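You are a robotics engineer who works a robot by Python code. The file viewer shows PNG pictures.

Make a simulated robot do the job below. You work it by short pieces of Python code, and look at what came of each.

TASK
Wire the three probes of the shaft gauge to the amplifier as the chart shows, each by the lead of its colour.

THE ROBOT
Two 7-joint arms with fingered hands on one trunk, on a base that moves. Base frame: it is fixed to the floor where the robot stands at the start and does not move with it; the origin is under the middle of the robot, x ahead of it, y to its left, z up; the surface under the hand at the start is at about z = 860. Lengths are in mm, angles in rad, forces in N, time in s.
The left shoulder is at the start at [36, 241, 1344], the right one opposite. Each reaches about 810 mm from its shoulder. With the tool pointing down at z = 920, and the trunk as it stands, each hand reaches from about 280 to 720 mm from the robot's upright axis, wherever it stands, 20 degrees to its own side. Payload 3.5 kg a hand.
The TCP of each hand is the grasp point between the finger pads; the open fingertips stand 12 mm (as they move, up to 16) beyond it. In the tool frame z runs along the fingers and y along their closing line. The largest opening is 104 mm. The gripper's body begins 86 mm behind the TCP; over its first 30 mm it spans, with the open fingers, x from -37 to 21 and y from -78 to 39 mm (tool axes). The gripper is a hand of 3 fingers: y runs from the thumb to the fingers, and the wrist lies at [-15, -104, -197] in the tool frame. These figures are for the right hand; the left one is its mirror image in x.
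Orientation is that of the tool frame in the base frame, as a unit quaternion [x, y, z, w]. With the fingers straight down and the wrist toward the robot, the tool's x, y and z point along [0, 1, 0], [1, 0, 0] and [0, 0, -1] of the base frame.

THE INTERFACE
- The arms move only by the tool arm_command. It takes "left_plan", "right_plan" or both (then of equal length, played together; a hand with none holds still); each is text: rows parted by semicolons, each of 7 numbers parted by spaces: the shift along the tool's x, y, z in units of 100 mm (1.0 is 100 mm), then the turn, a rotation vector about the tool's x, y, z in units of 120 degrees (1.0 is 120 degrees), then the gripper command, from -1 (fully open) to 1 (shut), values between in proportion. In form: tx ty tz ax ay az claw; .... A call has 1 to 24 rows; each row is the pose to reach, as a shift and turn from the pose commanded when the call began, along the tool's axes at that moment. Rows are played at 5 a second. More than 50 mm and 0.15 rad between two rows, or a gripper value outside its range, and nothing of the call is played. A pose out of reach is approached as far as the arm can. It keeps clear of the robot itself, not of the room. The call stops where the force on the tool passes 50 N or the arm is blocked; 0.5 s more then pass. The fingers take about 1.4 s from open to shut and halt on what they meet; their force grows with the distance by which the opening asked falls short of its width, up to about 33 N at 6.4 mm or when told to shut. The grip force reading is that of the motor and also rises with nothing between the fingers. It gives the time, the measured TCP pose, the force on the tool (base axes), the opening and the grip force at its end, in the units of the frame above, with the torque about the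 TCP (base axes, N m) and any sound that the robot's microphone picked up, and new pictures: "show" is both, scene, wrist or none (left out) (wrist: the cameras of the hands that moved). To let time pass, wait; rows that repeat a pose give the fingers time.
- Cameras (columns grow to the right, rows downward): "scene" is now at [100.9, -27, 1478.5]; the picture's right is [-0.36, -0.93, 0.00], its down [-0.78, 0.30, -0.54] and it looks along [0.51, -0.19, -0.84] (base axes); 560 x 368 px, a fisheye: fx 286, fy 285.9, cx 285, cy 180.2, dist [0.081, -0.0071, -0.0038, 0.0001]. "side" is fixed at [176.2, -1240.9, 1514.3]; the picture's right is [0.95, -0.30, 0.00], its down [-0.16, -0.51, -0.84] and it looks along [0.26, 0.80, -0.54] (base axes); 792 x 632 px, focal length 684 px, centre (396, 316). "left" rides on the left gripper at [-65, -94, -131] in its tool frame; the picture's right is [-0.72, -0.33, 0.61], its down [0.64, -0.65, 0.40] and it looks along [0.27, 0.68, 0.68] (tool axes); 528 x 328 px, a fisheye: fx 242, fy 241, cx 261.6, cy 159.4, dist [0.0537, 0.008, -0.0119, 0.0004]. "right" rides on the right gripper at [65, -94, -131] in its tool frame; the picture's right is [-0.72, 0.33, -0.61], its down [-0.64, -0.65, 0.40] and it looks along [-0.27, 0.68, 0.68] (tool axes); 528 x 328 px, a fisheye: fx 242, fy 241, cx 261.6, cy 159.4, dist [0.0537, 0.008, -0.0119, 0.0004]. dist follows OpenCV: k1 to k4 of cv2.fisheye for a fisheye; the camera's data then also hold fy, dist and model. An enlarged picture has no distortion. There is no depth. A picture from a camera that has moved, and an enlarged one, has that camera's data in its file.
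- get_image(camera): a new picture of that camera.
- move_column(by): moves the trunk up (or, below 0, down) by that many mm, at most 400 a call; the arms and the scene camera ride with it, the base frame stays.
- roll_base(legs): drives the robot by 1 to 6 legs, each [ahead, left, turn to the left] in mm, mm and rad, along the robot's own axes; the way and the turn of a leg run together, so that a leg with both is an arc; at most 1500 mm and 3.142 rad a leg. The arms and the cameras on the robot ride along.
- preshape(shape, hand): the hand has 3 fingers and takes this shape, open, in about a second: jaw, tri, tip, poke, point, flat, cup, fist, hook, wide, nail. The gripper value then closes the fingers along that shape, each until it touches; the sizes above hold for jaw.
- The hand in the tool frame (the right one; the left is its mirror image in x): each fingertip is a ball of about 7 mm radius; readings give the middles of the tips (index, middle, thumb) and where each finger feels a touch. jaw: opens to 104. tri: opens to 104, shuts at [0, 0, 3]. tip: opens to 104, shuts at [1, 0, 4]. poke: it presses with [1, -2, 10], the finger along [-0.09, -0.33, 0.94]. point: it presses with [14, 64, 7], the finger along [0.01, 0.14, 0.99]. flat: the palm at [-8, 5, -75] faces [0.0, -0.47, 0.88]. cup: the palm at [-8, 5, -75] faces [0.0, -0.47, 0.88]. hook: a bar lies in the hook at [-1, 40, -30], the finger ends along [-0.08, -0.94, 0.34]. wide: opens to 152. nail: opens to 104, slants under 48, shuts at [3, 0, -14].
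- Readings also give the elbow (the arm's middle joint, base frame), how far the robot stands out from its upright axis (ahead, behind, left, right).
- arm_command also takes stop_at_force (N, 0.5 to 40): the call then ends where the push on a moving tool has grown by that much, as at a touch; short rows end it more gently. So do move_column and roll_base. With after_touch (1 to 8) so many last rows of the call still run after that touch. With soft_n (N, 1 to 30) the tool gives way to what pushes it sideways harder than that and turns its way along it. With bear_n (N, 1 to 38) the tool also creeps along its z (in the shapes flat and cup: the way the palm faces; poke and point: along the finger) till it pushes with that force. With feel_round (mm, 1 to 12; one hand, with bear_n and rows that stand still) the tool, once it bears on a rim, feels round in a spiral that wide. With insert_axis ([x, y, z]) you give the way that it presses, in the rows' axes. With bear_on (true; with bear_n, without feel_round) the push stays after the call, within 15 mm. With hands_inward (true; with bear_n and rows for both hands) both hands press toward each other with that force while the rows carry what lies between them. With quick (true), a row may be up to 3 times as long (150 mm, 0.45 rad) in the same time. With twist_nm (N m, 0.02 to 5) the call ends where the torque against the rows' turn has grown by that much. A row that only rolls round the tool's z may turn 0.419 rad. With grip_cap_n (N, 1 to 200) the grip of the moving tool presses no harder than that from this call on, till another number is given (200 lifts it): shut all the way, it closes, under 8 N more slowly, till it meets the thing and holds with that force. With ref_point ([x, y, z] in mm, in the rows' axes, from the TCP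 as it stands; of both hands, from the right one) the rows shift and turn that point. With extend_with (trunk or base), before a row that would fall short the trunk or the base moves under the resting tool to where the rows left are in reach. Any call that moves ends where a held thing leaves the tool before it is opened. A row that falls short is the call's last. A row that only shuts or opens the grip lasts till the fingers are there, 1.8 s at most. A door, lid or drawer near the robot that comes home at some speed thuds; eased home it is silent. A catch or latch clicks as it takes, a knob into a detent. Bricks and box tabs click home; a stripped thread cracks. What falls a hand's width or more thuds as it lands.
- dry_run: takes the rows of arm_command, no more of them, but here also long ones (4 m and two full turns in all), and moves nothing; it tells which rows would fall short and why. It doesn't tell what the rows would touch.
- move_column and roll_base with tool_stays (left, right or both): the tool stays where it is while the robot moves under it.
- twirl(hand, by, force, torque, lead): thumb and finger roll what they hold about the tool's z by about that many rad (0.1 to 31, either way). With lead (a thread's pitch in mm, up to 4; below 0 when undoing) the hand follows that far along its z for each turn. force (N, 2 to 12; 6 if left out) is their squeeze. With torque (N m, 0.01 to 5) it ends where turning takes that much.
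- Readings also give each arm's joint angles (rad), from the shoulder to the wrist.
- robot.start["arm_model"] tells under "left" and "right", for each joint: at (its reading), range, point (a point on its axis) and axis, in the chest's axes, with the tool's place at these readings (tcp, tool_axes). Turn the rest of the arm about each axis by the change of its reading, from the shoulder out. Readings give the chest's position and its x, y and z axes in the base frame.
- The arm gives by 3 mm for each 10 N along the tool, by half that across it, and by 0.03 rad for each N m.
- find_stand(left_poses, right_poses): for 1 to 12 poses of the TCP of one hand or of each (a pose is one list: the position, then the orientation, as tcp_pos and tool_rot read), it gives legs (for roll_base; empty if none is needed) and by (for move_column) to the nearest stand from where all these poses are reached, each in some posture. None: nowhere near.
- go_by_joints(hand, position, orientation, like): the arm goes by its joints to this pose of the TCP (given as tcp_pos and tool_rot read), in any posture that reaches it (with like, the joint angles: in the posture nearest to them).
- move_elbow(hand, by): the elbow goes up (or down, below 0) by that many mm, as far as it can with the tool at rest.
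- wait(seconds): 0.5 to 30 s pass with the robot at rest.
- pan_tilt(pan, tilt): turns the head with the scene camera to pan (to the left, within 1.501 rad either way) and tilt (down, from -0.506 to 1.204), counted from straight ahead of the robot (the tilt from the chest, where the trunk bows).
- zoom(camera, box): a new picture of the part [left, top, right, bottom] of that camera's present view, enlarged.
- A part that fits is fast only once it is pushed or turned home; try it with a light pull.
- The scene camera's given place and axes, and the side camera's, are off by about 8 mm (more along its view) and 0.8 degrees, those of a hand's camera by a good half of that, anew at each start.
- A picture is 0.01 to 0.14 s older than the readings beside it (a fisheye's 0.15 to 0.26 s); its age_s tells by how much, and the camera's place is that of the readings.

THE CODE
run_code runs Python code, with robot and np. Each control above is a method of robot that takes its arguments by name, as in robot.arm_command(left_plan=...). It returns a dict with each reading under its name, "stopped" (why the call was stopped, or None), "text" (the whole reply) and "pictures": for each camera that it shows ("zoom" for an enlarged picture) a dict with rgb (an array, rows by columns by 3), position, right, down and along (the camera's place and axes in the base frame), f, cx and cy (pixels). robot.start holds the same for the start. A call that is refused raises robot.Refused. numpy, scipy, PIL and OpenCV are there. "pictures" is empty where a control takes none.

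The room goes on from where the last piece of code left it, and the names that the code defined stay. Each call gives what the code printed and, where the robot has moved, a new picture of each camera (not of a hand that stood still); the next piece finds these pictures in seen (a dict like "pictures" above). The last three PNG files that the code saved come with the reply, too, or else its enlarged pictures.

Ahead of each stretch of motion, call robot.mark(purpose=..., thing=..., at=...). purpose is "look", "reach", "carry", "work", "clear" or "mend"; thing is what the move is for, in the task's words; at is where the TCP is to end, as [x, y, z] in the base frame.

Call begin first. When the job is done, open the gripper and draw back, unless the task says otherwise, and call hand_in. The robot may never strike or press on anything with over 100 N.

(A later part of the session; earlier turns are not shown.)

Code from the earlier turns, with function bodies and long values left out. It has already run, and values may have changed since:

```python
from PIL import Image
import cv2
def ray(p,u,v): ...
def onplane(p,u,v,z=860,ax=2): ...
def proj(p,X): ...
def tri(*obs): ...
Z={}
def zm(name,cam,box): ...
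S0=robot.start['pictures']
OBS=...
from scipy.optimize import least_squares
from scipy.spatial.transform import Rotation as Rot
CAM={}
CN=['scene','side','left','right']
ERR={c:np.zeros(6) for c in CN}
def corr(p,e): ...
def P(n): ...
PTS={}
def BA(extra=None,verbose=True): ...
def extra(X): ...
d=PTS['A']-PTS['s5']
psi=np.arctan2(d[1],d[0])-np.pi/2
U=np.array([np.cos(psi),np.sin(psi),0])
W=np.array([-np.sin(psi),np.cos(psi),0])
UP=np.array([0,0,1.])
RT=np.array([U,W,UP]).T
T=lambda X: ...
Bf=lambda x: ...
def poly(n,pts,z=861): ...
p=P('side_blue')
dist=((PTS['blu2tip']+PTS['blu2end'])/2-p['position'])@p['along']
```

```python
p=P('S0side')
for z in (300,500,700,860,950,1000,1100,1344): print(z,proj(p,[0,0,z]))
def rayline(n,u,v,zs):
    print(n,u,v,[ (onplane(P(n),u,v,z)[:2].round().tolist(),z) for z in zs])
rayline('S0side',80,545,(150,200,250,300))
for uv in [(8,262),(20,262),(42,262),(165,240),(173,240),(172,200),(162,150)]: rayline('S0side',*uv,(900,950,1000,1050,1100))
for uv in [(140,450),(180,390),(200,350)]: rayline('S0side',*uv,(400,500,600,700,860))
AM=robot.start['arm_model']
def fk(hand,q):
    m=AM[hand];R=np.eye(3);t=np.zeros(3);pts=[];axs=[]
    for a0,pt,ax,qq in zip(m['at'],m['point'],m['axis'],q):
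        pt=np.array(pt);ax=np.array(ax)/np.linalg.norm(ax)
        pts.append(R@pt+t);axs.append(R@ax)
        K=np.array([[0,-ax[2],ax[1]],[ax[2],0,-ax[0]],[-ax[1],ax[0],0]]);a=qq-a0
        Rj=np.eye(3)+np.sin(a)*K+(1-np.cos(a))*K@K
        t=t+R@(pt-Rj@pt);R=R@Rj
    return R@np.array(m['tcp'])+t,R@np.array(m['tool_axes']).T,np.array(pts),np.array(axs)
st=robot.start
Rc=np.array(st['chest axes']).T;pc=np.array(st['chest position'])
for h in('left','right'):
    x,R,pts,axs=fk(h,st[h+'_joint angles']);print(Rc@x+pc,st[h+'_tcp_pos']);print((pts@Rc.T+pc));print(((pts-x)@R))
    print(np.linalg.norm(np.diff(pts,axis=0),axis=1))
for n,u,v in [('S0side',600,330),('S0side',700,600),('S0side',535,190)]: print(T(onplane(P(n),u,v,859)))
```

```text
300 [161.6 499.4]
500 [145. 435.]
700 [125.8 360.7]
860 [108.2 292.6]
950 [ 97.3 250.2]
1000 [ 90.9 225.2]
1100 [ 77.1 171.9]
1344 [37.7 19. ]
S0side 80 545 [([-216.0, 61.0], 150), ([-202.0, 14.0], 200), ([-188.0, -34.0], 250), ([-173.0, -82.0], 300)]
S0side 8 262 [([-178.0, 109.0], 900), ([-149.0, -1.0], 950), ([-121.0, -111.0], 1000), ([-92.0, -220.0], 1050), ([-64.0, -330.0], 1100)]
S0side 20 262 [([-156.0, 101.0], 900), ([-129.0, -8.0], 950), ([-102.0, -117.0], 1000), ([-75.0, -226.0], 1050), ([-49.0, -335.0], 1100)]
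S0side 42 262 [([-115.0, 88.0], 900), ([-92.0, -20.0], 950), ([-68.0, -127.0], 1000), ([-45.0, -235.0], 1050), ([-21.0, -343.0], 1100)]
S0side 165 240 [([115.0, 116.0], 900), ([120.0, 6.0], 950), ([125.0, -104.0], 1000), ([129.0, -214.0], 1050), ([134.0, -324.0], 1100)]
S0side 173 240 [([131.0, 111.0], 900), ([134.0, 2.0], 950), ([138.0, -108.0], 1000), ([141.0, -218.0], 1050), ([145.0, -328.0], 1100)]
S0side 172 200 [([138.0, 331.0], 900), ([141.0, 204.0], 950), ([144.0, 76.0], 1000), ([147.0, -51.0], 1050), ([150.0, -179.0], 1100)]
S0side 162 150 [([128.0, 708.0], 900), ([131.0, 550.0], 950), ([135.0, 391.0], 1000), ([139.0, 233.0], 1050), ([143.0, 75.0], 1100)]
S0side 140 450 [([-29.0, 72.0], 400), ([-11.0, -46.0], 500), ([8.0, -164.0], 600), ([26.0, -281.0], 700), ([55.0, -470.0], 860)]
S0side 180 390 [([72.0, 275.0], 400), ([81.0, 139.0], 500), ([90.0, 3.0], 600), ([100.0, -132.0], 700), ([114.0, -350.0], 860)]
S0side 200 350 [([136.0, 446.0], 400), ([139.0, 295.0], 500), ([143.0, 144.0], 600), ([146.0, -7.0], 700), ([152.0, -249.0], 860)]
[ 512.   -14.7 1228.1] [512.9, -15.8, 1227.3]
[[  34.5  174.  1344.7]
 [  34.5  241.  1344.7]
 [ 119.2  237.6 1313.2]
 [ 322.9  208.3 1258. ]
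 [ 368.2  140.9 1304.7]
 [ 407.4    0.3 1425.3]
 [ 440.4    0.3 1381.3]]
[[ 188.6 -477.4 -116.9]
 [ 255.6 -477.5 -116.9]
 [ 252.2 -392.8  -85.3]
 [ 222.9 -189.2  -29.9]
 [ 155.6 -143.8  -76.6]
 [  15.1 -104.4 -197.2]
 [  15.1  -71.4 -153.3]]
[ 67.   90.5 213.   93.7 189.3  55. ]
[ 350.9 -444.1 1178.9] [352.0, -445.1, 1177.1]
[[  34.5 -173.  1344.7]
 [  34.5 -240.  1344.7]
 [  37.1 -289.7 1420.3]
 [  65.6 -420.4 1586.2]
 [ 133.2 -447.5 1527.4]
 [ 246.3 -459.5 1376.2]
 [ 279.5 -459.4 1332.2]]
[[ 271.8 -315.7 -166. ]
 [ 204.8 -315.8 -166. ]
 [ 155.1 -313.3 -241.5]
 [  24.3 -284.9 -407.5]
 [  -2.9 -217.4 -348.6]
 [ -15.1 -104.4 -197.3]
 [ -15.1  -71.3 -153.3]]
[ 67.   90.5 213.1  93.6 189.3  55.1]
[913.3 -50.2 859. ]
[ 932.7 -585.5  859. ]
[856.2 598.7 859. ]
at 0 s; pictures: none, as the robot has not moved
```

```python
import time
def Rz(a): return Rot.from_rotvec([0,0,a]).as_matrix()
def Ry(a): return Rot.from_rotvec([0,a,0]).as_matrix()
def Rx(a): return Rot.from_rotvec([a,0,0]).as_matrix()
D=np.radians
# tool orientation in table axes: plug heading hd, lean th (hand leans to the plug's rear), roll ph (wrist toward upright), side=+1: pin on tool +x
def toolR(hd,th,ph=0,side=1):
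    R0=np.array([[1,0,0],[0,-1,0],[0,0,-1.]]).T if side>0 else np.array([[-1,0,0],[0,1,0],[0,0,-1.]]).T
    return Rz(hd)@Rx(ph*side)@Ry(-th)@R0
print(toolR(0,D(15),D(20),1)@[15,-104,-197],toolR(0,D(15),D(20),-1)@[-15,-104,-197])
def chest(stand):
    u,w,h,dz=stand
    R=Rz(h)@Ry(-0.0434)
    return np.array([u,w,0])+Rz(h)@np.array([14.5,0.5,0])+[0,0,1345.6+dz],R
def ik(hand,stand,X,R,q0,it=40,elb=None):
    pc,Rc=chest(stand);x=Rc.T@(X-pc);Rt=Rc.T@R
    lim=np.array(AM[hand]['range']);q=np.clip(np.array(q0,float),lim[:,0],lim[:,1])
    for i in range(it):
        xx,RR,pts,axs=fk(hand,q)
        e=np.r_[(x-xx)/200,Rot.from_matrix(Rt@RR.T).as_rotvec()]
        if np.linalg.norm(e)<2e-3: return q,True
        J=np.vstack([np.cross(axs,xx-pts).T/200,axs.T])
        free=np.ones(7,bool)
        for _ in range(3):
            Jf=J*free;dq=Jf.T@np.linalg.solve(Jf@Jf.T+1e-3*np.eye(6),e)
            bad=((q<=lim[:,0]+.031)&(dq<0))|((q>=lim[:,1]-.031)&(dq>0))
            if not (bad&free).any(): break
            free&=~bad
        dq*=min(1,0.5/max(1e-9,np.abs(dq).max()))
        q=np.clip(q+dq,lim[:,0]+.03,lim[:,1]-.03)
    return q,False
def boxd(p,lo,hi): 
    d=np.maximum(np.array(lo)-p,p-np.array(hi));return np.linalg.norm(np.maximum(d,0),axis=1)+np.minimum(d.max(1),0)
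def segd2(p,a,b):
    a=np.array(a,float);b=np.array(b,float);t=np.clip((p-a)@(b-a)/((b-a)@(b-a)),0,1);return np.linalg.norm(p-a-t[:,None]*(b-a),axis=1)
def obst(p):
    uz=p[:,[0,2]]
    d1=np.hypot(segd2(uz,(408,860),(561,1126)),np.maximum(0,np.maximum(p[:,1]+355,-662-p[:,1])))-3
    d2=np.hypot(segd2(uz,(525,1060),(590,862)),np.maximum(0,np.maximum(p[:,1]+405,-605-p[:,1])))-2
    return {'chart':np.minimum(d1,d2),'amp':boxd(p,(646,-346,800),(815,-46,1008)),'wall':895-p[:,0],
            'gauge':np.minimum(boxd(p,(646,45,800),(715,345,950)),boxd(p,(735,30,800),(860,360,1060))),'table':boxd(p,(232,-810,800),(895,580,860))}
def handsph(hand):
    m=1 if hand=='left' else -1
    s=[(15,-104,-197,40),(15,-88,-175,37),(15,-71,-153,36),(10,-50,-122,30),(8,-25,-100,26),(6,0,-82,22),(0,-48,-85,18),(0,-40,-55,14),(0,-28,-25,11),(11,22,-55,11),(-8,22,-55,11),(11,30,-28,10),(-7,30,-28,10),(-65,-94,-131,22),(-45,-85,-145,20)]
    s=np.array(s,float);s[:,0]*=m;return s
def spheres(hand,stand,q):
    pc,Rc=chest(stand);x,R,pts,_=fk(hand,q);pts=pts@Rc.T+pc;x=Rc@x+pc;R=Rc@R
    hs=handsph(hand);c=[hs[:,:3]@R.T+x];r=[hs[:,3]]
    for a,b,r0,r1 in((pts[5],pts[3],42,55),(pts[3],pts[1],58,60)):
        t=np.linspace(0,1,10);c.append(a+t[:,None]*(b-a));r.append(r0+t*(r1-r0))
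    return np.vstack(c),np.concatenate(r),pts
def clear(hand,stand,q):
    c,r,pts=spheres(hand,stand,q);o=obst(c);o={k:v-r for k,v in o.items()};o['table']=o['table'][15:]
    return {k:round(float(v.min())) for k,v in o.items()}
rng=np.random.default_rng(0)
def bestik(hand,stand,X,R,n=12,keys=('chart','amp','wall')):
    lim=np.array(AM[hand]['range']);out=[]
    for i in range(n):
        q,ok=ik(hand,stand,X,R,rng.uniform(lim[:,0],lim[:,1])*0.8)
        if ok: c=clear(hand,stand,q);out.append((min(c[k] for k in keys),c,q))
    out.sort(key=lambda a:-a[0]);return out
# quick geometric search: elbow circle only
def geo(hand,stand,X,R):
    pc,Rc=chest(stand);m=1 if hand=='left' else -1
    S=pc+Rc@[20,m*240.5,0];Wp=X+R@[15*m,-104,-197];L1,L2=303,281;d=np.linalg.norm(Wp-S)
    if d>570: return -999,None,d
    n=(Wp-S)/d;a=(L1**2-L2**2+d*d)/(2*d);rr=np.sqrt(L1**2-a*a);e1=UP-n*n[2];e1/=np.linalg.norm(e1);e2=np.cross(n,e1)
    best=(-999,None,d)
    for s in np.arange(-90,91,15):
        E=S+a*n+rr*(np.cos(D(s))*e1+np.sin(D(s))*e2);t=np.linspace(0,1,12)
        c=np.vstack([Wp+t[:,None]*(E-Wp),E+t[:,None]*(S-E)]);r=np.r_[42+13*t,58+0*t];o=obst(c)
        v=min((o[k]-r).min() for k in('chart','wall','amp'))
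        if v>best[0]: best=(v,s,d)
    return best
t0=time.time()
blu2=np.array([699.4,-440.5,867]);blu1=np.array([736.2,-432.6,867]);hb=D(101.7)
for nm,pl in(('blu2',blu2),('blu1',blu1)):
  for hand,side in(('left',1),('right',-1)):
    for ph in(0,10):
        R=toolR(hb,D(15),D(ph),side);X=pl+Rz(hb)@[-6,0,5];res=[]
        for h in(0,30,60,90):
            h=D(h)*(-1 if hand=='left' else 1);b=(-999,)
            for w in range(-900,0,60):
                for dz in(-80,0,80,160):
                    g=geo(hand,(50,w,h,dz),X,R)
                    if g[0]>b[0]: b=(round(g[0]),w,dz,g[1],round(g[2]))
            res.append(b)
        print(nm,hand,ph,res)
print(time.time()-t0)
```

```text
[-36.5  31.3 218. ] [-36.5 -31.3 218. ]
blu2 left 0 [(-41, -840, -80, np.int64(-45), 567), (-28, -720, 0, np.int64(0), 494), (-7, -600, 0, np.int64(0), 433), (-4, -480, 0, np.int64(0), 422)]
blu2 left 10 [(-999,), (-1, -720, 0, np.int64(0), 515), (21, -600, 0, np.int64(0), 451), (24, -540, 0, np.int64(15), 446)]
blu2 right 0 [(-999,), (-999,), (-999,), (43, -420, -80, np.int64(-15), 562)]
blu2 right 10 [(-999,), (-999,), (68, -360, -80, np.int64(0), 534), (78, -540, -80, np.int64(0), 521)]
blu1 left 0 [(-999,), (-8, -660, 0, np.int64(0), 525), (18, -600, 0, np.int64(0), 462), (22, -480, 0, np.int64(0), 450)]
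blu1 left 10 [(-999,), (13, -660, -80, np.int64(0), 512), (45, -600, 0, np.int64(0), 482), (49, -420, 0, np.int64(0), 470)]
blu1 right 0 [(-999,), (-999,), (-999,), (-999,)]
blu1 right 10 [(-999,), (-999,), (41, -360, -80, np.int64(-15), 568), (41, -600, -80, np.int64(-30), 564)]
2.8466858863830566
at 0 s; pictures: none, as the robot has not moved
```

```python
zm('sc_leg','scene',[50,230,230,368])
zm('sc_right','scene',[440,130,560,290])
zm('side_edge','side',[0,380,260,632])
```

```text
at 0 s; pictures: 023_zoom.png, 024_zoom.png, 025_zoom.png
```

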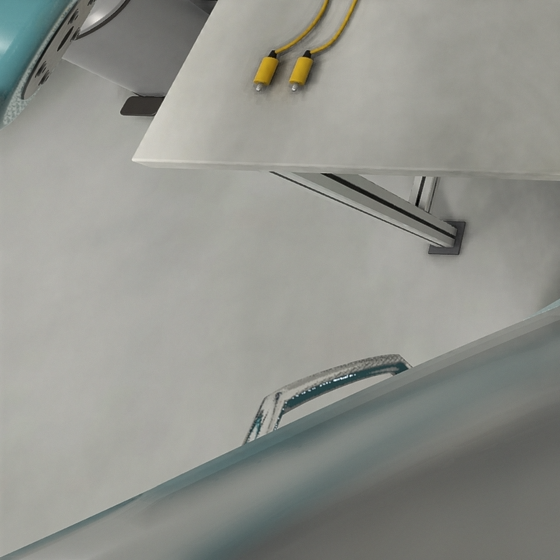

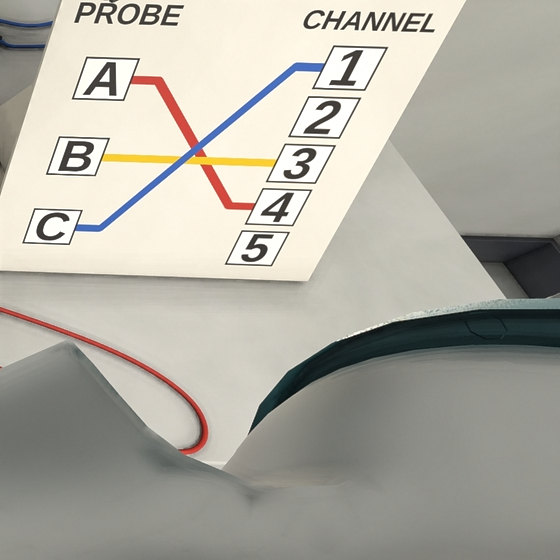

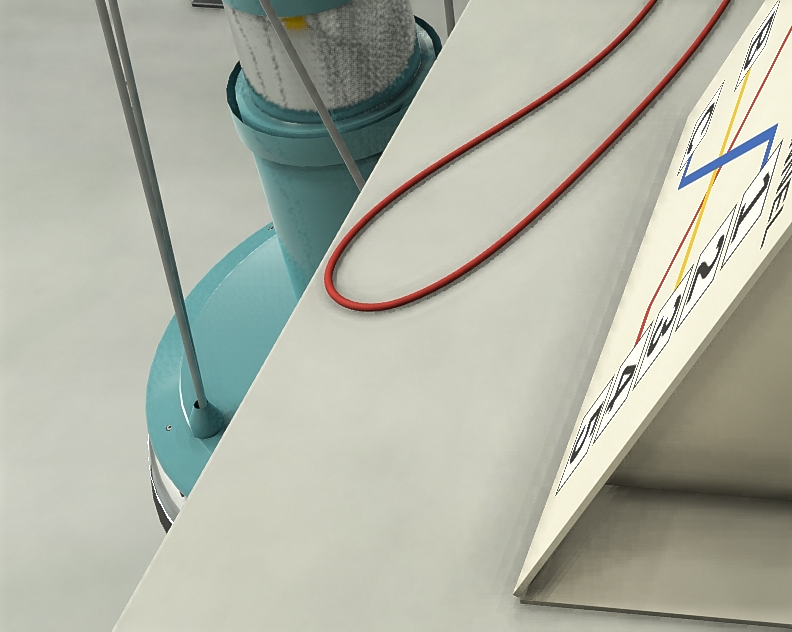

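```python
CAM.update(sc_leg='scene',sc_right='scene',side_edge='side',side_rob='side',side_arm='side',side_chart='side')
for n,u,v,z in [('sc_leg',132,160,860),('sc_leg',555,175,860),('sc_leg',447,238,0),('side_edge',113,631,860),('side_edge',467,1,860),('sc_right',390,143,860),('sc_right',505,297,860),('sc_right',466,236,0),('sc_right',560,280,0)]:
    print(n,u,v,T(onplane(P(n),u,v,z)))
t0=time.time()
for al,ph,th in((0,0,12),(10,0,12),(15,0,12),(15,4,12),(20,0,12),(20,4,12)):
    R=toolR(hb+D(al),D(th),D(ph),1);X=blu1+Rz(hb)@[-6,0,5];res=[]
    for h,u0 in((-30,55),(-45,65),(-60,65)):
        b=(-999,)
        for w in range(-750,-300,50):
            for dz in(-80,-40,0,40):
                g=geo('left',(u0,w,D(h),dz),X,R)
                if g[0]>b[0]: b=(round(g[0]),w,dz,int(g[1]),round(g[2]))
        res.append(b)
    print(al,ph,res)
```

```text
sc_leg 132 160 [245.7 565.1 860. ]
sc_leg 555 175 [243.2 127.4 860. ]
sc_leg 447 238 [292.2 526.6   0. ]
side_edge 113 631 [ 242.6 -682.7  860. ]
side_edge 467 1 [ 242.1 -254.   860. ]
sc_right 390 143 [ 571.  -835.4  860. ]
sc_right 505 297 [ 396.6 -836.6  860. ]
sc_right 466 236 [  963.8 -2046.5     0. ]
sc_right 560 280 [  855.9 -2185.5     0. ]
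0 0 [(-5, -700, -40, 0, 497), (12, -650, -40, 0, 450), (21, -600, 0, 0, 448)]
10 0 [(-2, -700, -40, 0, 505), (19, -650, 0, 0, 480), (27, -550, 0, -15, 457)]
15 0 [(1, -700, -40, 0, 510), (22, -650, 0, 0, 485), (31, -550, 0, -15, 462)]
15 4 [(9, -700, -40, 0, 518), (32, -650, 0, 0, 491), (42, -600, 0, 0, 466)]
20 0 [(3, -700, -40, 0, 516), (25, -650, 0, 0, 490), (36, -650, 0, 15, 467)]
20 4 [(12, -700, -40, 0, 523), (34, -650, 0, 0, 496), (46, -600, 0, 0, 470)]
at 0 s; pictures: none, as the robot has not moved
```

```python
def geo_q(hand,stand,X,R,swivs=range(-90,91,15)):
    # all IK solutions sampled, with joint margin and clearance
    lim=np.array(AM[hand]['range']);out=[]
    for i in range(25):
        q,ok=ik(hand,stand,X,R,rng.uniform(lim[:,0],lim[:,1])*0.85,it=30)
        if ok:
            c=clear(hand,stand,q);m=np.minimum(q-lim[:,0],lim[:,1]-q).min();E=spheres(hand,stand,q)[2][3]
            out.append((m,c,q,E))
    return out
np.set_printoptions(precision=2,suppress=True)
stB=(65,-580,D(-60),0)
R=toolR(hb+D(10),D(13),D(3),1);X=blu1+Rz(hb)@[-6,0,5]
o=geo_q('left',stB,X,R)
for m,c,q,E in sorted(o,key=lambda a:-a[1]['chart']): print(round(m,2),c,q,E.round())
```

```text
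0.03 {'chart': 28, 'amp': 67, 'wall': 114, 'gauge': 443, 'table': 171} [ 1.42  1.42 -2.54  1.52  0.79 -0.87  2.1 ] [ 576. -392. 1316.]
0.03 {'chart': 28, 'amp': 67, 'wall': 114, 'gauge': 443, 'table': 171} [ 1.42  1.42 -2.54  1.52  0.79 -0.87  2.1 ] [ 576. -392. 1316.]
0.17 {'chart': 26, 'amp': 67, 'wall': 114, 'gauge': 443, 'table': 171} [ 1.3   1.44 -2.39  1.52 -2.37  0.89 -1.07] [ 574. -386. 1313.]
0.03 {'chart': 18, 'amp': 67, 'wall': 114, 'gauge': 443, 'table': 171} [ 1.42  0.49  2.54  1.52 -0.18 -0.22 -1.99] [ 553. -633. 1295.]
0.03 {'chart': 17, 'amp': 67, 'wall': 114, 'gauge': 443, 'table': 171} [ 1.42  0.48  2.53  1.52 -0.2  -0.22 -1.96] [ 552. -633. 1294.]
0.03 {'chart': 14, 'amp': 67, 'wall': 114, 'gauge': 418, 'table': 171} [ 2.87  1.72  2.53  1.52  0.68 -1.03  1.88] [ 552. -350. 1282.]
0.12 {'chart': 8, 'amp': 67, 'wall': 114, 'gauge': 443, 'table': 171} [ 1.35  0.4   2.45  1.52 -0.51 -0.26 -1.53] [ 539. -649. 1276.]
0.14 {'chart': 6, 'amp': 67, 'wall': 114, 'gauge': 443, 'table': 171} [ 1.33  0.38  2.43  1.52 -0.57 -0.27 -1.44] [ 535. -652. 1272.]
0.21 {'chart': -2, 'amp': 67, 'wall': 114, 'gauge': 443, 'table': 171} [1.28 0.33 2.36 1.52 2.44 0.32 1.92] [ 524. -661. 1257.]
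0.6 {'chart': -28, 'amp': 67, 'wall': 114, 'gauge': 388, 'table': 171} [-0.56  1.07  0.09  1.52  0.44 -1.24  1.51] [ 498. -317. 1208.]
0.23 {'chart': -39, 'amp': 67, 'wall': 114, 'gauge': 443, 'table': 171} [0.77 0.05 1.79 1.52 2.31 0.78 2.78] [ 435. -653. 1136.]
0.03 {'chart': -41, 'amp': 67, 'wall': 114, 'gauge': 443, 'table': 143} [-0.05  0.26  0.87  1.52  2.83  1.31 -2.63] [ 385. -454. 1061.]
0.68 {'chart': -41, 'amp': 67, 'wall': 114, 'gauge': 443, 'table': 144} [-0.07  0.28  0.84  1.52 -0.29 -1.32  0.55] [ 386. -446. 1062.]
0.48 {'chart': -42, 'amp': 67, 'wall': 114, 'gauge': 443, 'table': 171} [0.99 0.12 2.02 1.52 2.27 0.6  2.52] [ 469. -672. 1183.]
0.53 {'chart': -42, 'amp': 67, 'wall': 114, 'gauge': 443, 'table': 141} [ 0.14  0.13  1.09  1.52 -0.48 -1.21  0.27] [ 382. -516. 1059.]
0.51 {'chart': -42, 'amp': 67, 'wall': 114, 'gauge': 443, 'table': 142} [ 0.19  0.11  1.14  1.52 -0.52 -1.19  0.23] [ 383. -528. 1060.]
at 0 s; pictures: none, as the robot has not moved
```

```python
from scipy.optimize import minimize
LIM=np.array(AM['left']['range'])
def spheres(hand,stand,q):
    pc,Rc=chest(stand);x,R,pts,_=fk(hand,q);pts=pts@Rc.T+pc;x=Rc@x+pc;R=Rc@R
    hs=handsph(hand);c=[hs[:,:3]@R.T+x];r=[hs[:,3]]
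    for a,b,r0,r1 in((pts[5],pts[3],40,48),(pts[3],pts[1],55,60)):
        t=np.linspace(0,1,14);c.append(a+t[:,None]*(b-a));r.append(r0+t*(r1-r0))
    return np.vstack(c),np.concatenate(r),pts
def fkT(hand,stand,q):
    pc,Rc=chest(stand);x,R,pts,_=fk(hand,q);return Rc@x+pc,Rc@R,pts@Rc.T+pc
def optpose(X,R,x0,u0=85,mar=0.3,fix=None):
    def stand(x): return fix if fix is not None else (u0,x[7]*300,x[8],x[9]*300)
    def eq(x):
        xx,RR,_=fkT('left',stand(x),x[:7]);return np.r_[(xx-X)/200,Rot.from_matrix(R@RR.T).as_rotvec()]
    def ine(x):
        c,r,_=spheres('left',stand(x),x[:7]);return (obst(c)['chart']-r)/100-x[10]
    b=[(lo+mar,hi-mar) for lo,hi in LIM]+[(-650/300,-400/300),(D(-75),D(-55)),(-40/300,100/300),(-1,2)]
    s=minimize(lambda x:-x[10],x0,method='SLSQP',bounds=b,constraints=[{'type':'eq','fun':eq},{'type':'ineq','fun':ine}],options=dict(maxiter=80))
    return s.x,stand(s.x),s.success
for al,ph,th in((0,0,13),(8,3,13),(8,6,13),(12,6,13)):
    R=toolR(hb+D(al),D(th),D(ph),1);X=blu2+Rz(hb)@[-6,0,5]
    for q0 in([0.6,1.3,-1.8,1.5,0.7,-0.9,2.0],):
        x,s,ok=optpose(X,R,np.r_[q0,-520/300,D(-68),0,0])
        print(al,ph,ok,round(x[10]*100),x[:7],np.round([s[1],np.degrees(s[2]),s[3]]),fkT('left',s,x[:7])[2][[1,3,5]].round().tolist())
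```

```text
0 0 True 4 [ 0.88  1.55 -1.82  1.89  0.68 -1.28  2.23] [-400.  -75.  -40.] [[327.0, -371.0, 1306.0], [623.0, -316.0, 1280.0], [604.0, -497.0, 1068.0]]
8 3 True 17 [ 1.23  1.42 -2.27  1.72  0.84 -1.15  2.33] [-400.  -75.   -4.] [[327.0, -371.0, 1342.0], [627.0, -350.0, 1305.0], [622.0, -506.0, 1073.0]]
8 6 True 25 [ 0.9   1.43 -2.27  1.6   0.69 -0.81  2.5 ] [-500.  -75.   54.] [[327.0, -471.0, 1401.0], [623.0, -434.0, 1349.0], [632.0, -503.0, 1077.0]]
12 6 True 29 [ 0.91  1.43 -2.27  1.59  0.76 -0.82  2.5 ] [-503.  -75.   53.] [[327.0, -474.0, 1400.0], [623.0, -437.0, 1348.0], [636.0, -507.0, 1077.0]]
at 0 s; pictures: none, as the robot has not moved
```

```python
robot.mark(purpose='look',thing='floor on the way to the blue lead',at=st['left_tcp_pos'])
r=robot.pan_tilt(pan=-1.45,tilt=0.7)
print(r['text'])
Z['look_r']=r['pictures']['scene'];CAM['look_r']='scene'
p=P('look_r');im=p['rgb'].copy()
for X in [(85,-500,0),(-254,-955,0),(203,-999,0),(292,-797,0),(-254,-955,1170),(-400,-500,0)]:
    uv=proj(p,Bf(X));print(X,uv);cv2.circle(im,tuple(int(a) for a in uv),4,(255,0,0),1)
Image.fromarray(im).resize((1120,736),Image.BICUBIC).save('v.png')
```

```text
time_s: 1.7
left_tcp_pos: [512.9, -15.8, 1227.3]
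left_tool_rot: [0.707, 0.707, 0.0, 0.0]
left_contact_force: [0.4, -0.8, 0.9]
left_wrist_torque: [-0.01, -0.01, 0.01]
left_opening: 103.4
left_grasp_force: 0.0
left_shape: jaw
left_fingertips: [[-5.8, 58.3, 2.0], [11.3, 58.3, 3.7], [-0.1, -59.1, 1.6]]
left_joint angles: [1.258, -0.038, -0.838, 1.571, 0.422, -1.965, 0.934]
left_elbow: [322.9, 204.2, 1253.8]
right_tcp_pos: [352.0, -445.1, 1177.1]
right_tool_rot: [0.707, 0.707, 0.0, 0.0]
right_contact_force: [-0.1, -0.4, 0.1]
right_wrist_torque: [-0.02, 0.0, 0.0]
right_opening: 103.8
right_grasp_force: 0.1
right_shape: jaw
right_fingertips: [[5.4, 58.1, 2.9], [-11.2, 58.3, 4.8], [0.2, -59.3, 1.7]]
right_joint angles: [0.009, 2.56, -0.656, 2.234, 0.799, 0.065, 1.496]
right_elbow: [67.7, -420.7, 1585.6]
trunk travel left (down, up): [-439.0, 315.0]
robot x, y, heading: [-0.3, -0.0, -0.004]
stands out: [589.0, 240.0, 303.0, 511.0]
chest position: [14.5, 0.5, 1345.6]
chest axes: [[0.9991, 0.0, -0.0434], [0.0, 1.0, 0.0], [0.0434, 0.0, 0.9991]]
head pan, tilt: [-1.45, 0.7]
(85, -500, 0) [323.39 366.99]
(-254, -955, 0) [411.43 318.19]
(203, -999, 0) [340.62 282.18]
(292, -797, 0) [312.35 303.19]
(-254, -955, 1170) [526.51 135.  ]
(-400, -500, 0) [413.95 405.4 ]
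at 2 s; pictures: scene, side, v.png
```

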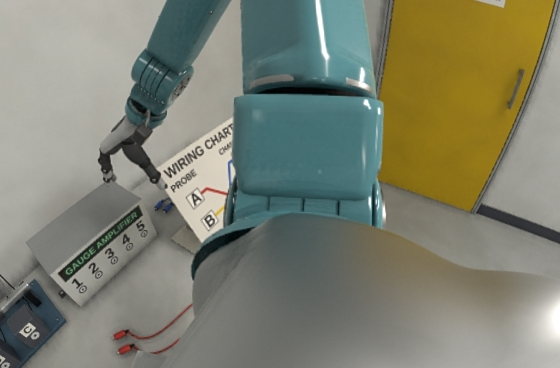

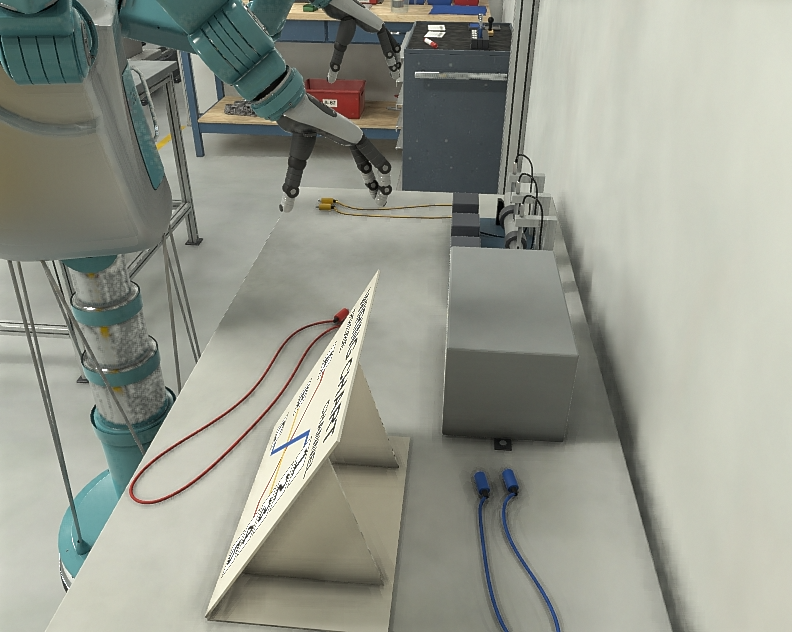

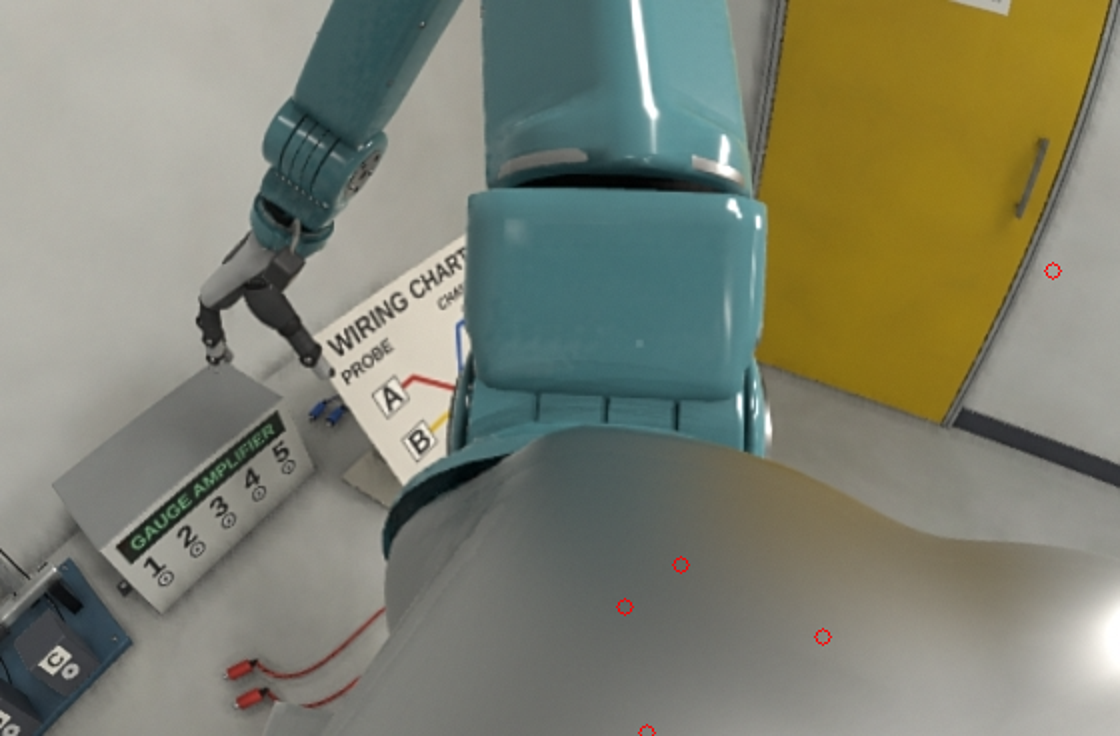

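```python
def zm(name,cam,box):
    Z[name]=robot.zoom(camera=cam,box=[int(round(b)) for b in box])['pictures']['zoom'];CAM[name]=cam; return Z[name]
def zat(name,cam,X,half,full=None):
    p=corr(full if full is not None else robot.get_image(camera=cam)['pictures'][cam],ERR[cam]);uv=proj(p,Bf(X));h,w=p['rgb'].shape[:2]
    b=[max(0,uv[0]-half),max(0,uv[1]-half),min(w,uv[0]+half),min(h,uv[1]+half)]
    return zm(name,cam,b)
zm('s2_amp','scene',[50,185,190,325]);zm('s2_wr','scene',[90,0,230,190]);zm('s2_red','scene',[100,310,160,368])
print(Z['s2_wr']['position'])
x,R,pts,axs=fk('right',st['right_joint angles']);Rc=np.array(st['chest axes']).T;pc=np.array(st['chest position']);pts=pts@Rc.T+pc;axs=axs@Rc.T
ims=[]
for n in('s2_wr','side_arm'):
    p=P(n);im=p['rgb'].copy()
    for c,rad in((pts[5],40),(pts[5],48),(pts[6],36),(pts[4]*.5+pts[5]*.5,44)):
        uv=proj(p,c);d=(c-p['position'])@p['along'];cv2.circle(im,tuple(int(a) for a in uv),int(rad*p['f']/d),(255,0,0),1)
    cv2.line(im,tuple(int(a) for a in proj(p,pts[5]-35*axs[5])),tuple(int(a) for a in proj(p,pts[5]+35*axs[5])),(255,255,0),1)
    ims.append(im[:560])
Image.fromarray(np.hstack(ims)).save('v.png');Image.fromarray(np.hstack([Z['s2_amp']['rgb'],Z['s2_red']['rgb']])).save('v2.png')
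```

```text
[  41.4  -92.2 1503.5]
at 2 s; pictures: v.png, v2.png
```

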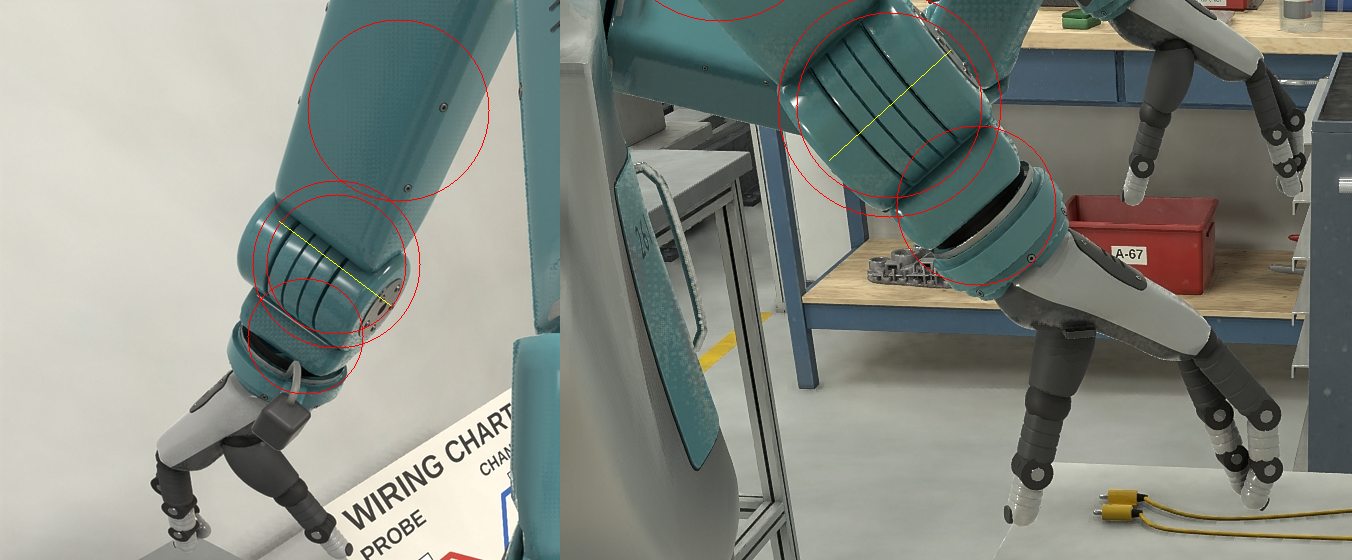

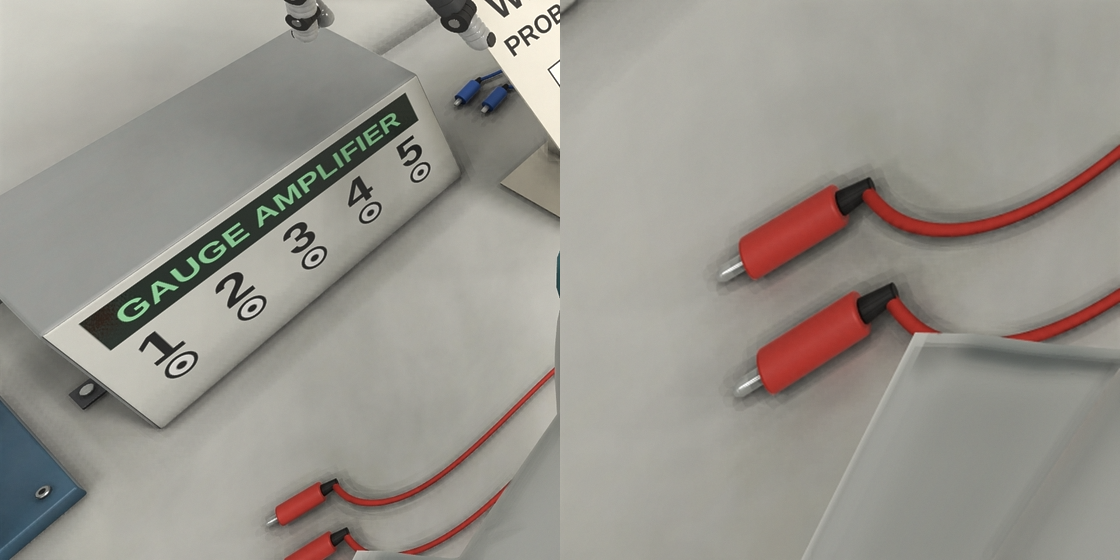

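```python
def add(n,**kw):
    for k,v in kw.items(): OBS.setdefault(k,[]).append((n,)+tuple(v))
add('s2_amp',s1=(181,364),s2=(251.5,308),s3=(314.5,257.5),s4=(370.5,212.5),s5=(420.5,172),tabL=(87,388),screwFR=(43,492),ampTFL=(43,336),ampTFR=(416,76),ampBFR=(462,177))
add('s2_red',red1tip=(160,279),red1end=(312,184),red2tip=(176,395),red2end=(335,291))
np.set_printoptions(precision=1,suppress=True)
BA(extra)
for k in PTS: print(k,T(PTS[k]),end='; ')
```

```text
scene [ 8.   3.1 13.2] [0.89, 0.41, 0.08]
side [-0.6 -1.9  2.7] [0.24, 0.24, -0.02]
left [-0.1 -0.9 -1.7] [0.1, 0.07, -0.02]
right [ 1.3 -2.9  6.8] [0.02, 0.2, -0.29]
A [714.3  29.3 907.2] [0.4, 0.3, 0.4]
B [671.7 -71.5 907.1] [0.6, 0.4, 0.1]
C [ 628.9 -172.8  907.1] [0.3, 0.2, 0.5]
s1 [ 564.9 -327.9  905.7] [0.3, 0.2, 0.6, 0.9]
s2 [ 543.  -378.9  905.6] [0.1, 0.9, 0.9, 0.5]
s3 [ 521.2 -430.4  905.7] [0.3, 0.7, 1.1, 0.6]
s4 [ 498.9 -482.2  905.7] [0.3, 0.2, 0.2]
s5 [ 477.  -533.7  905.7] [0.5, 0.3, 0.4]
screwFR [ 618.3 -239.8  877.8] [0.4, 0.2, 0.4, 0.6]
screwFL [755.9  84.2 877.8] [0.4, 0.5]
tabL [ 662.9 -315.3  865.8] [0.6, 0.9, 0.5, 0.1, 1.3]
ampTFL [ 579.7 -295.4 1009.3] [1.2, 1.5, 1.9, 2.5, 0.8]
ampTFR [ 463.9 -566.9 1009. ] [0.8, 0.4, 1.1, 0.7, 0.8]
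ampTBL [ 733.1 -359.5 1009.2] [0.6, 0.5, 0.9]
ampTBR [ 617.8 -633.  1009. ] [0.8, 0.5]
ampBFR [ 464.1 -566.9  863.3] [1.3, 0.5, 1.4, 2.4]
red1tip [ 447.9 -241.4  867.8] [1.1, 1.5, 0.1, 0.5]
red1end [ 413.4 -273.8  869.3] [1.1, 0.6, 0.3, 0.4]
red2tip [ 420.7 -212.2  868.6] [2.0, 1.4, 0.7, 3.3, 1.1]
red2end [ 386.1 -244.6  869.2] [1.3, 0.8, 0.1, 1.0, 1.2]
yel1tip [476.4 296.7 869.9] [0.5, 0.6]
yel1end [520.8 281.5 869.2] [0.4, 0.1, 0.4]
yel2tip [462.3 260.5 870. ] [0.6, 0.7]
yel2end [506.7 244.9 869.2] [0.3, 0.4, 0.2]
blu1end [ 508.2 -706.1  869.1] [0.4, 0.3]
blu2end [ 471.3 -699.1  869.2] [0.9, 0.5]
blu1tip [ 517.2 -659.5  868.6] [1.0, 0.6]
blu2tip [ 480.5 -652.7  868.8] [0.2, 0.1]
chartTL [ 380.2 -544.2 1125.8] [1.7, 0.4, 0.5]
A [647.1 303.8 907.2]; B [647.  194.4 907.1]; C [646.7  84.5 907.1]; s1 [647.8 -83.3 905.7]; s2 [ 647.4 -138.8  905.6]; s3 [ 647.2 -194.8  905.7]; s4 [ 646.8 -251.2  905.7]; s5 [ 646.6 -307.2  905.7]; screwFR [662.9  18.6 877.8]; screwFL [664.2 370.6 877.8]; tabL [733.3 -33.8 865.8]; ampTFL [ 648.9  -47.6 1009.3]; ampTFR [ 647.3 -342.8 1009. ]; ampTBL [ 815.1  -47.3 1009.2]; ampTBR [ 814.8 -344.1 1009. ]; ampBFR [ 647.6 -342.8  863.3]; red1tip [506.4 -48.9 867.8]; red1end [487.2 -92.2 869.3]; red2tip [470.1 -32.6 868.6]; red2end [450.8 -75.9 869.2]; yel1tip [324.2 458.1 869.9]; yel1end [371.  461.3 869.2]; yel2tip [325.3 419.3 870. ]; yel2end [372.2 422.2 869.2]; blu1end [ 742.1 -454.   869.1]; blu2end [ 705.4 -461.9  869.2]; blu1tip [ 732.3 -407.5  868.6]; blu2tip [ 695.9 -415.4  868.8]; chartTL [ 561.4 -354.3 1125.8];
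at 2 s; pictures: none, as the robot has not moved
```

```python
from scipy.spatial.transform import Slerp
np.set_printoptions(precision=2,suppress=True)
def mc(cs): return {k:min(c[k] for c in cs) for k in cs[0]}
def tipclear(stand,q):
    x,R,_=fkT('left',stand,q);c=np.array([[0,-25,4],[10,25,4],[-6,25,4]])@R.T+x
    return {k:round(float(v.min()-8)) for k,v in obst(c).items()}
def jpath(stand,qa,qb,n=20,show=False):
    cs=[];ts=[]
    for t in np.linspace(0,1,n):
        q=qa+t*(qb-qa);cs.append(clear('left',stand,q));ts.append(tipclear(stand,q))
        if show: print(fkT('left',stand,q)[0].round(),cs[-1]['chart'],ts[-1]['chart'])
    return mc(cs),mc(ts)
def follow(stand,q,poses,show=False):
    cs=[];mm=9
    for X,R in poses:
        q,ok=ik('left',stand,X,R,q);c=clear('left',stand,q);cs.append(c);m=np.minimum(q-LIM[:,0],LIM[:,1]-q).min();mm=min(mm,m)
        if show or not ok: print(ok,X.round(),q,c['chart'],c['amp'],fkT('left',stand,q)[2][3].round())
    return q,mc(cs),round(mm,2)
def path(way,step=45,astep=0.14,rnd=True,ease=True):
    # smooth path through control poses (corners rounded); returns list of (X,R)
    Xs=np.array([w[0] for w in way],float);Rs=Rot.from_matrix([w[1] for w in way]);n=len(way)
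    sl=Slerp(np.arange(n),Rs);t=np.linspace(0,n-1,(n-1)*60+1)
    Xd=np.array([np.interp(t,np.arange(n),Xs[:,i]) for i in range(3)]).T
    if rnd and n>2:
        k=20;pad=np.vstack([2*Xd[0]-Xd[k:0:-1],Xd,2*Xd[-1]-Xd[-2:-k-2:-1]]);ker=np.ones(2*k+1)/(2*k+1)
        Xd=np.array([np.convolve(pad[:,i],ker,'valid') for i in range(3)]).T
    Rd=sl(t);da=(Rd[:-1].inv()*Rd[1:]).magnitude();dx=np.linalg.norm(np.diff(Xd,axis=0),axis=1)
    s=np.r_[0,np.cumsum(np.maximum(dx/step,da/astep)+1e-9)];L=s[-1]
    if ease:
        N=int(np.ceil(L+1.0));v=np.ones(N)
        if N>=3: v[0]=v[-1]=0.5
        ss=np.cumsum(v)/v.sum()*L
    else:
        N=max(1,int(np.ceil(L)));ss=np.arange(1,N+1)/N*L
    tt=np.clip(np.interp(ss,s,t),0,n-1)
    return [(np.array([np.interp(a,t,Xd[:,i]) for i in range(3)]),sl(a).as_matrix()) for a in tt]
stB=(85,-490,D(-75),50)
blu2=(T(PTS['blu2tip'])+T(PTS['blu2end']))/2;blu1=(T(PTS['blu1tip'])+T(PTS['blu1end']))/2
Rg=toolR(hb+D(6),D(13),D(6),1);Xg=blu2+Rz(hb)@[-6,0,5]
x,s,ok=optpose(Xg,Rg,np.r_[0.9,1.43,-2.27,1.6,0.69,-0.81,2.5,-490/300,D(-75),0.1,0],fix=stB);qg=x[:7];print(ok,x[10],qg)
q0=np.array(st['left_joint angles'])
for dzz,du in((60,15),(150,30),(310,30)):
    X1=Xg+[du,0,dzz]
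    q1,c,m=follow(stB,qg,path([(Xg,Rg),(X1,Rg)]));print(dzz,q1,c,m,fkT('left',stB,q1)[2][3])
    print('  from start',jpath(stB,q0,q1))
print('carry')
for ph in(0,15,28):
    Ri=toolR(0,D(15),D(ph),1);S1=T(PTS['s1'])
    way=[(Xg,Rg),(Xg+[20,0,165],toolR(hb,D(13),D(10),1)),(np.array([600,-280,1040]),toolR(D(45),D(14),D(ph),1)),(S1+[-70,0,5],Ri),(S1+[-21,0,5],Ri)]
    pp=path(way);q2,c,m=follow(stB,qg,pp,show=(ph==28));print(ph,len(pp),q2,c,m)
```

```text
True 0.250495663271016 [ 0.93  1.45 -2.27  1.62  0.68 -0.84  2.46]
60 [ 1.05  1.68 -2.18  1.77  0.73 -0.96  2.21] {'chart': 29, 'amp': 74, 'wall': 133, 'gauge': 450, 'table': 194} 0.31 [ 614.96 -368.42 1385.65]
  from start ({'chart': 8, 'amp': 74, 'wall': 132, 'gauge': 450, 'table': 239}, {'chart': 102, 'amp': 73, 'wall': 144, 'gauge': 449, 'table': 58})
150 [ 1.14  1.94 -1.94  1.94  0.84 -1.16  1.88] {'chart': 29, 'amp': 74, 'wall': 118, 'gauge': 450, 'table': 198} 0.32 [ 586.38 -306.59 1419.11]
  from start ({'chart': 68, 'amp': 84, 'wall': 112, 'gauge': 450, 'table': 329}, {'chart': 138, 'amp': 74, 'wall': 121, 'gauge': 449, 'table': 148})
310 [ 1.17  2.2  -1.44  2.11  1.12 -1.52  1.52] {'chart': 28, 'amp': 74, 'wall': 118, 'gauge': 450, 'table': 201} 0.32 [ 540.47 -254.17 1454.06]
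  from start ({'chart': 145, 'amp': 209, 'wall': 107, 'gauge': 466, 'table': 416}, {'chart': 136, 'amp': 182, 'wall': 117, 'gauge': 464, 'table': 307})
carry
False [ 602. -259. 1022.] [ 0.99  2.54 -2.54  2.01 -1.6  -0.37  2.77] 66 39 [ 449. -203. 1497.]
False [ 594. -227. 1005.] [ 1.03  2.54 -2.54  1.92 -1.93 -0.3   2.97] 84 28 [ 449. -200. 1490.]
False [ 590. -193.  983.] [ 1.07  2.54 -2.54  1.88 -2.07 -0.21  2.97] 97 17 [ 448. -196. 1481.]
False [ 586. -158.  960.] [ 1.1   2.54 -2.54  1.85 -2.2  -0.13  2.97] 109 10 [ 447. -194. 1475.]
False [ 583. -127.  939.] [ 1.11  2.54 -2.54  1.83 -2.32 -0.09  2.97] 119 9 [ 447. -193. 1472.]
False [ 583. -104.  924.] [ 1.1   2.54 -2.54  1.82 -2.44 -0.09  2.97] 124 10 [ 447. -194. 1474.]
False [605. -83. 911.] [ 1.06  2.54 -2.54  1.71 -2.36 -0.27  2.97] 150 16 [ 448. -197. 1482.]
False [627. -83. 911.] [ 1.14  2.54 -2.54  1.68 -2.4  -0.22  2.97] 156 3 [ 446. -191. 1466.]
0 19 [ 1.14  2.54 -2.54  1.68 -2.4  -0.22  2.97] {'chart': 12, 'amp': 3, 'wall': 134, 'gauge': 188, 'table': 202} 0.03
False [ 594. -226. 1004.] [ 1.05  2.54 -2.54  1.93 -1.9  -0.15  2.88] 90 23 [ 448. -198. 1484.]
False [ 590. -192.  982.] [ 1.1   2.54 -2.54  1.88 -2.13 -0.06  2.97] 105 18 [ 447. -194. 1473.]
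False [ 586. -158.  960.] [ 1.13  2.54 -2.54  1.85 -2.26  0.02  2.97] 115 17 [ 446. -191. 1466.]
False [ 583. -127.  939.] [ 1.52  2.54 -2.54  1.17 -0.6   0.79  0.98] 194 5 [ 444. -182. 1375.]
False [ 583. -104.  924.] [ 2.13  2.51 -2.54  0.06 -0.62  1.45  0.29] 135 38 [ 464. -238. 1244.]
False [605. -83. 911.] [ 2.14  2.5  -2.54  0.06 -0.64  1.37  0.28] 129 24 [ 469. -242. 1243.]
False [627. -83. 911.] [ 2.15  2.46 -2.54  0.06 -0.66  1.33  0.31] 123 4 [ 478. -246. 1245.]
15 19 [ 2.15  2.46 -2.54  0.06 -0.66  1.33  0.31] {'chart': 17, 'amp': 4, 'wall': 134, 'gauge': 91, 'table': 202} 0.03
True [ 705. -445.  896.] [ 0.98  1.54 -2.24  1.69  0.69 -0.87  2.36] 30 75 [ 622. -400. 1365.]
True [ 710. -445.  940.] [ 1.07  1.72 -2.17  1.81  0.72 -0.95  2.15] 42 75 [ 612. -358. 1391.]
True [ 715. -445.  985.] [ 1.11  1.87 -2.05  1.91  0.78 -1.03  1.94] 69 76 [ 596. -322. 1410.]
True [ 710. -431. 1025.] [ 1.11  2.03 -1.95  2.01  0.84 -1.07  1.78] 75 74 [ 573. -288. 1431.]
True [ 701. -417. 1034.] [ 1.07  2.1  -1.93  2.05  0.84 -1.    1.62] 62 71 [ 561. -275. 1443.]
True [ 689. -400. 1039.] [ 1.03  2.16 -1.93  2.09  0.83 -0.91  1.48] 48 64 [ 548. -263. 1457.]
True [ 673. -379. 1039.] [ 0.99  2.23 -1.96  2.13  0.8  -0.81  1.36] 33 53 [ 535. -254. 1471.]
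True [ 657. -357. 1040.] [ 0.94  2.28 -2.    2.15  0.77 -0.69  1.23] 24 44 [ 524. -249. 1485.]
True [ 641. -335. 1040.] [ 0.88  2.33 -2.05  2.16  0.74 -0.57  1.12] 24 37 [ 514. -246. 1499.]
True [ 626. -312. 1038.] [ 0.83  2.35 -2.1   2.16  0.7  -0.45  1.01] 30 30 [ 509. -247. 1510.]
True [ 614. -289. 1033.] [ 0.8   2.35 -2.17  2.13  0.64 -0.33  0.91] 37 26 [ 509. -250. 1515.]
True [ 603. -261. 1023.] [ 0.84  2.37 -2.28  2.08  0.53 -0.23  0.83] 50 20 [ 502. -241. 1510.]
True [ 595. -228. 1006.] [ 0.95  2.41 -2.42  2.    0.38 -0.13  0.73] 75 18 [ 487. -223. 1494.]
True [ 590. -194.  984.] [ 1.11  2.48 -2.54  1.86  1.23 -0.07 -0.39] 106 25 [ 461. -199. 1467.]
False [ 586. -160.  961.] [ 1.25  2.54 -2.54  1.7   1.98 -0.25 -1.35] 133 23 [ 445. -185. 1438.]
False [ 583. -128.  940.] [ 1.37  2.54 -2.54  1.5   2.12 -0.45 -1.69] 161 18 [ 444. -182. 1410.]
False [ 583. -104.  924.] [ 1.53  2.54 -2.54  1.25  2.2  -0.67 -2.01] 190 9 [ 444. -183. 1373.]
False [604. -83. 911.] [ 1.87  2.54 -2.54  0.67  2.33 -0.98 -2.46] 188 -4 [ 449. -203. 1295.]
False [627. -83. 911.] [ 1.81  2.54 -2.54  0.79  2.33 -0.87 -2.4 ] 191 -14 [ 448. -198. 1307.]
28 19 [ 1.81  2.54 -2.54  0.79  2.33 -0.87 -2.4 ] {'chart': 24, 'amp': -14, 'wall': 134, 'gauge': 93, 'table': 202} 0.03
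at 2 s; pictures: none, as the robot has not moved
```

```python
for hB,wB,dz in((-75,-490,50),(-75,-530,30),(-82,-500,30),(-68,-540,30)):
    s_=(85,wB,D(hB),dz)
    for qi in([-0.6,1.45,-0.7,1.6,0.7,-0.9,2.4],[-0.6,1.45,-0.7,1.6,-2.4,0.9,-0.8]):
        x,s,ok=optpose(Xg,Rg,np.r_[qi,-490/300,D(-70),0.1,0],fix=s_,mar=0.2);qg=x[:7];print(hB,wB,dz,ok,round(x[10]*100),qg,fkT('left',s_,qg)[2][3].round())
        for ph in(10,28):
            Ri=toolR(0,D(15),D(ph),1)
            way=[(Xg,Rg),(Xg+[20,0,175],toolR(hb,D(13),D(10),1)),(np.array([600,-280,1050]),toolR(D(45),D(14),D(ph),1)),(S1+[-70,0,5],Ri),(S1+[-21,0,5],Ri)]
            import io,contextlib
            with contextlib.redirect_stdout(io.StringIO()) as f: q2,c,m=follow(s_,qg,path(way))
            print('    ',ph,f.getvalue().count('False'),q2,c,m)
```

```text
-75 -490 50 True 25 [ 1.01  1.44 -2.37  1.62  0.68 -0.83  2.48] [ 624. -425. 1349.]
     10 7 [ 2.13  2.48 -2.54  0.09 -0.59  1.38  0.32] {'chart': 25, 'amp': 6, 'wall': 135, 'gauge': 96, 'table': 202} 0.03
     28 5 [ 1.81  2.54 -2.54  0.79  2.33 -0.87 -2.4 ] {'chart': 29, 'amp': -14, 'wall': 135, 'gauge': 93, 'table': 201} 0.03
-75 -490 50 True 25 [ 1.01  1.44 -2.37  1.62 -2.46  0.83 -0.66] [ 624. -425. 1349.]
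     10 10 [ 1.17  2.54 -2.54  1.63 -2.83 -0.23 -2.96] {'chart': 25, 'amp': -6, 'wall': 135, 'gauge': 182, 'table': 202} 0.03
     28 6 [ 1.12  2.49 -2.54  1.72 -2.83  0.   -2.97] {'chart': 29, 'amp': -9, 'wall': 135, 'gauge': 183, 'table': 201} 0.03
-75 -530 30 True 25 [-0.64  1.58 -0.73  1.7   0.59 -0.81  2.48] [ 620. -431. 1351.]
     10 7 [ 1.07  2.54 -2.54  1.63 -2.4  -0.24  2.97] {'chart': 25, 'amp': 0, 'wall': 135, 'gauge': 189, 'table': 202} 0.03
     28 6 [ 1.85  2.54 -2.54  0.57 -0.69  0.99  0.54] {'chart': 29, 'amp': -4, 'wall': 135, 'gauge': 93, 'table': 201} 0.03
-75 -530 30 True 25 [-0.95  1.59 -0.42  1.7  -2.55  0.8  -0.66] [ 621. -433. 1351.]
     10 11 [ 1.13  2.54 -2.54  1.57 -2.83 -0.28 -2.94] {'chart': 25, 'amp': -11, 'wall': 135, 'gauge': 191, 'table': 202} 0.03
     28 6 [ 1.12  2.54 -2.54  1.66 -2.83 -0.05 -2.97] {'chart': 30, 'amp': -14, 'wall': 135, 'gauge': 189, 'table': 201} 0.03
-82 -500 30 True 26 [-0.95  1.63 -0.58  1.71  0.58 -0.71  2.69] [ 630. -474. 1358.]
     10 9 [-1.12  0.86 -1.45  0.66 -1.46 -1.4   2.97] {'chart': 25, 'amp': 19, 'wall': 135, 'gauge': 116, 'table': 202} 0.03
     28 7 [ 2.05  2.54 -2.54  0.06 -0.67  1.23  0.34] {'chart': 30, 'amp': -8, 'wall': 135, 'gauge': 92, 'table': 201} 0.03
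-82 -500 30 True 26 [-0.95  1.63 -0.58  1.71 -2.56  0.71 -0.45] [ 630. -474. 1358.]
     10 12 [ 1.02  2.54 -2.54  1.67 -2.83 -0.2  -2.82] {'chart': 25, 'amp': 0, 'wall': 135, 'gauge': 212, 'table': 202} 0.03
     28 7 [ 1.02  2.54 -2.54  1.76 -2.83  0.04 -2.9 ] {'chart': 30, 'amp': -10, 'wall': 135, 'gauge': 208, 'table': 201} 0.03
-68 -540 30 True 22 [ 1.12  1.49 -2.37  1.68  0.64 -0.88  2.33] [ 611. -399. 1340.]
     10 6 [ 1.25  2.54 -2.54  1.59 -2.71 -0.2   2.97] {'chart': 25, 'amp': -4, 'wall': 135, 'gauge': 171, 'table': 202} 0.03
     28 3 [ 1.69  2.5  -2.53  0.97 -0.73  0.73  0.68] {'chart': 26, 'amp': 6, 'wall': 135, 'gauge': 107, 'table': 201} 0.03
-68 -540 30 True 22 [ 1.12  1.49 -2.37  1.68 -2.5   0.88 -0.81] [ 611. -399. 1340.]
     10 8 [ 1.15  2.44 -2.54  1.51 -2.83 -0.38 -2.97] {'chart': 25, 'amp': -8, 'wall': 135, 'gauge': 175, 'table': 202} 0.03
     28 5 [ 0.9   2.14 -2.54  1.55 -2.83 -0.22 -2.84] {'chart': 26, 'amp': -4, 'wall': 135, 'gauge': 174, 'table': 201} 0.03
at 2 s; pictures: none, as the robot has not moved
```

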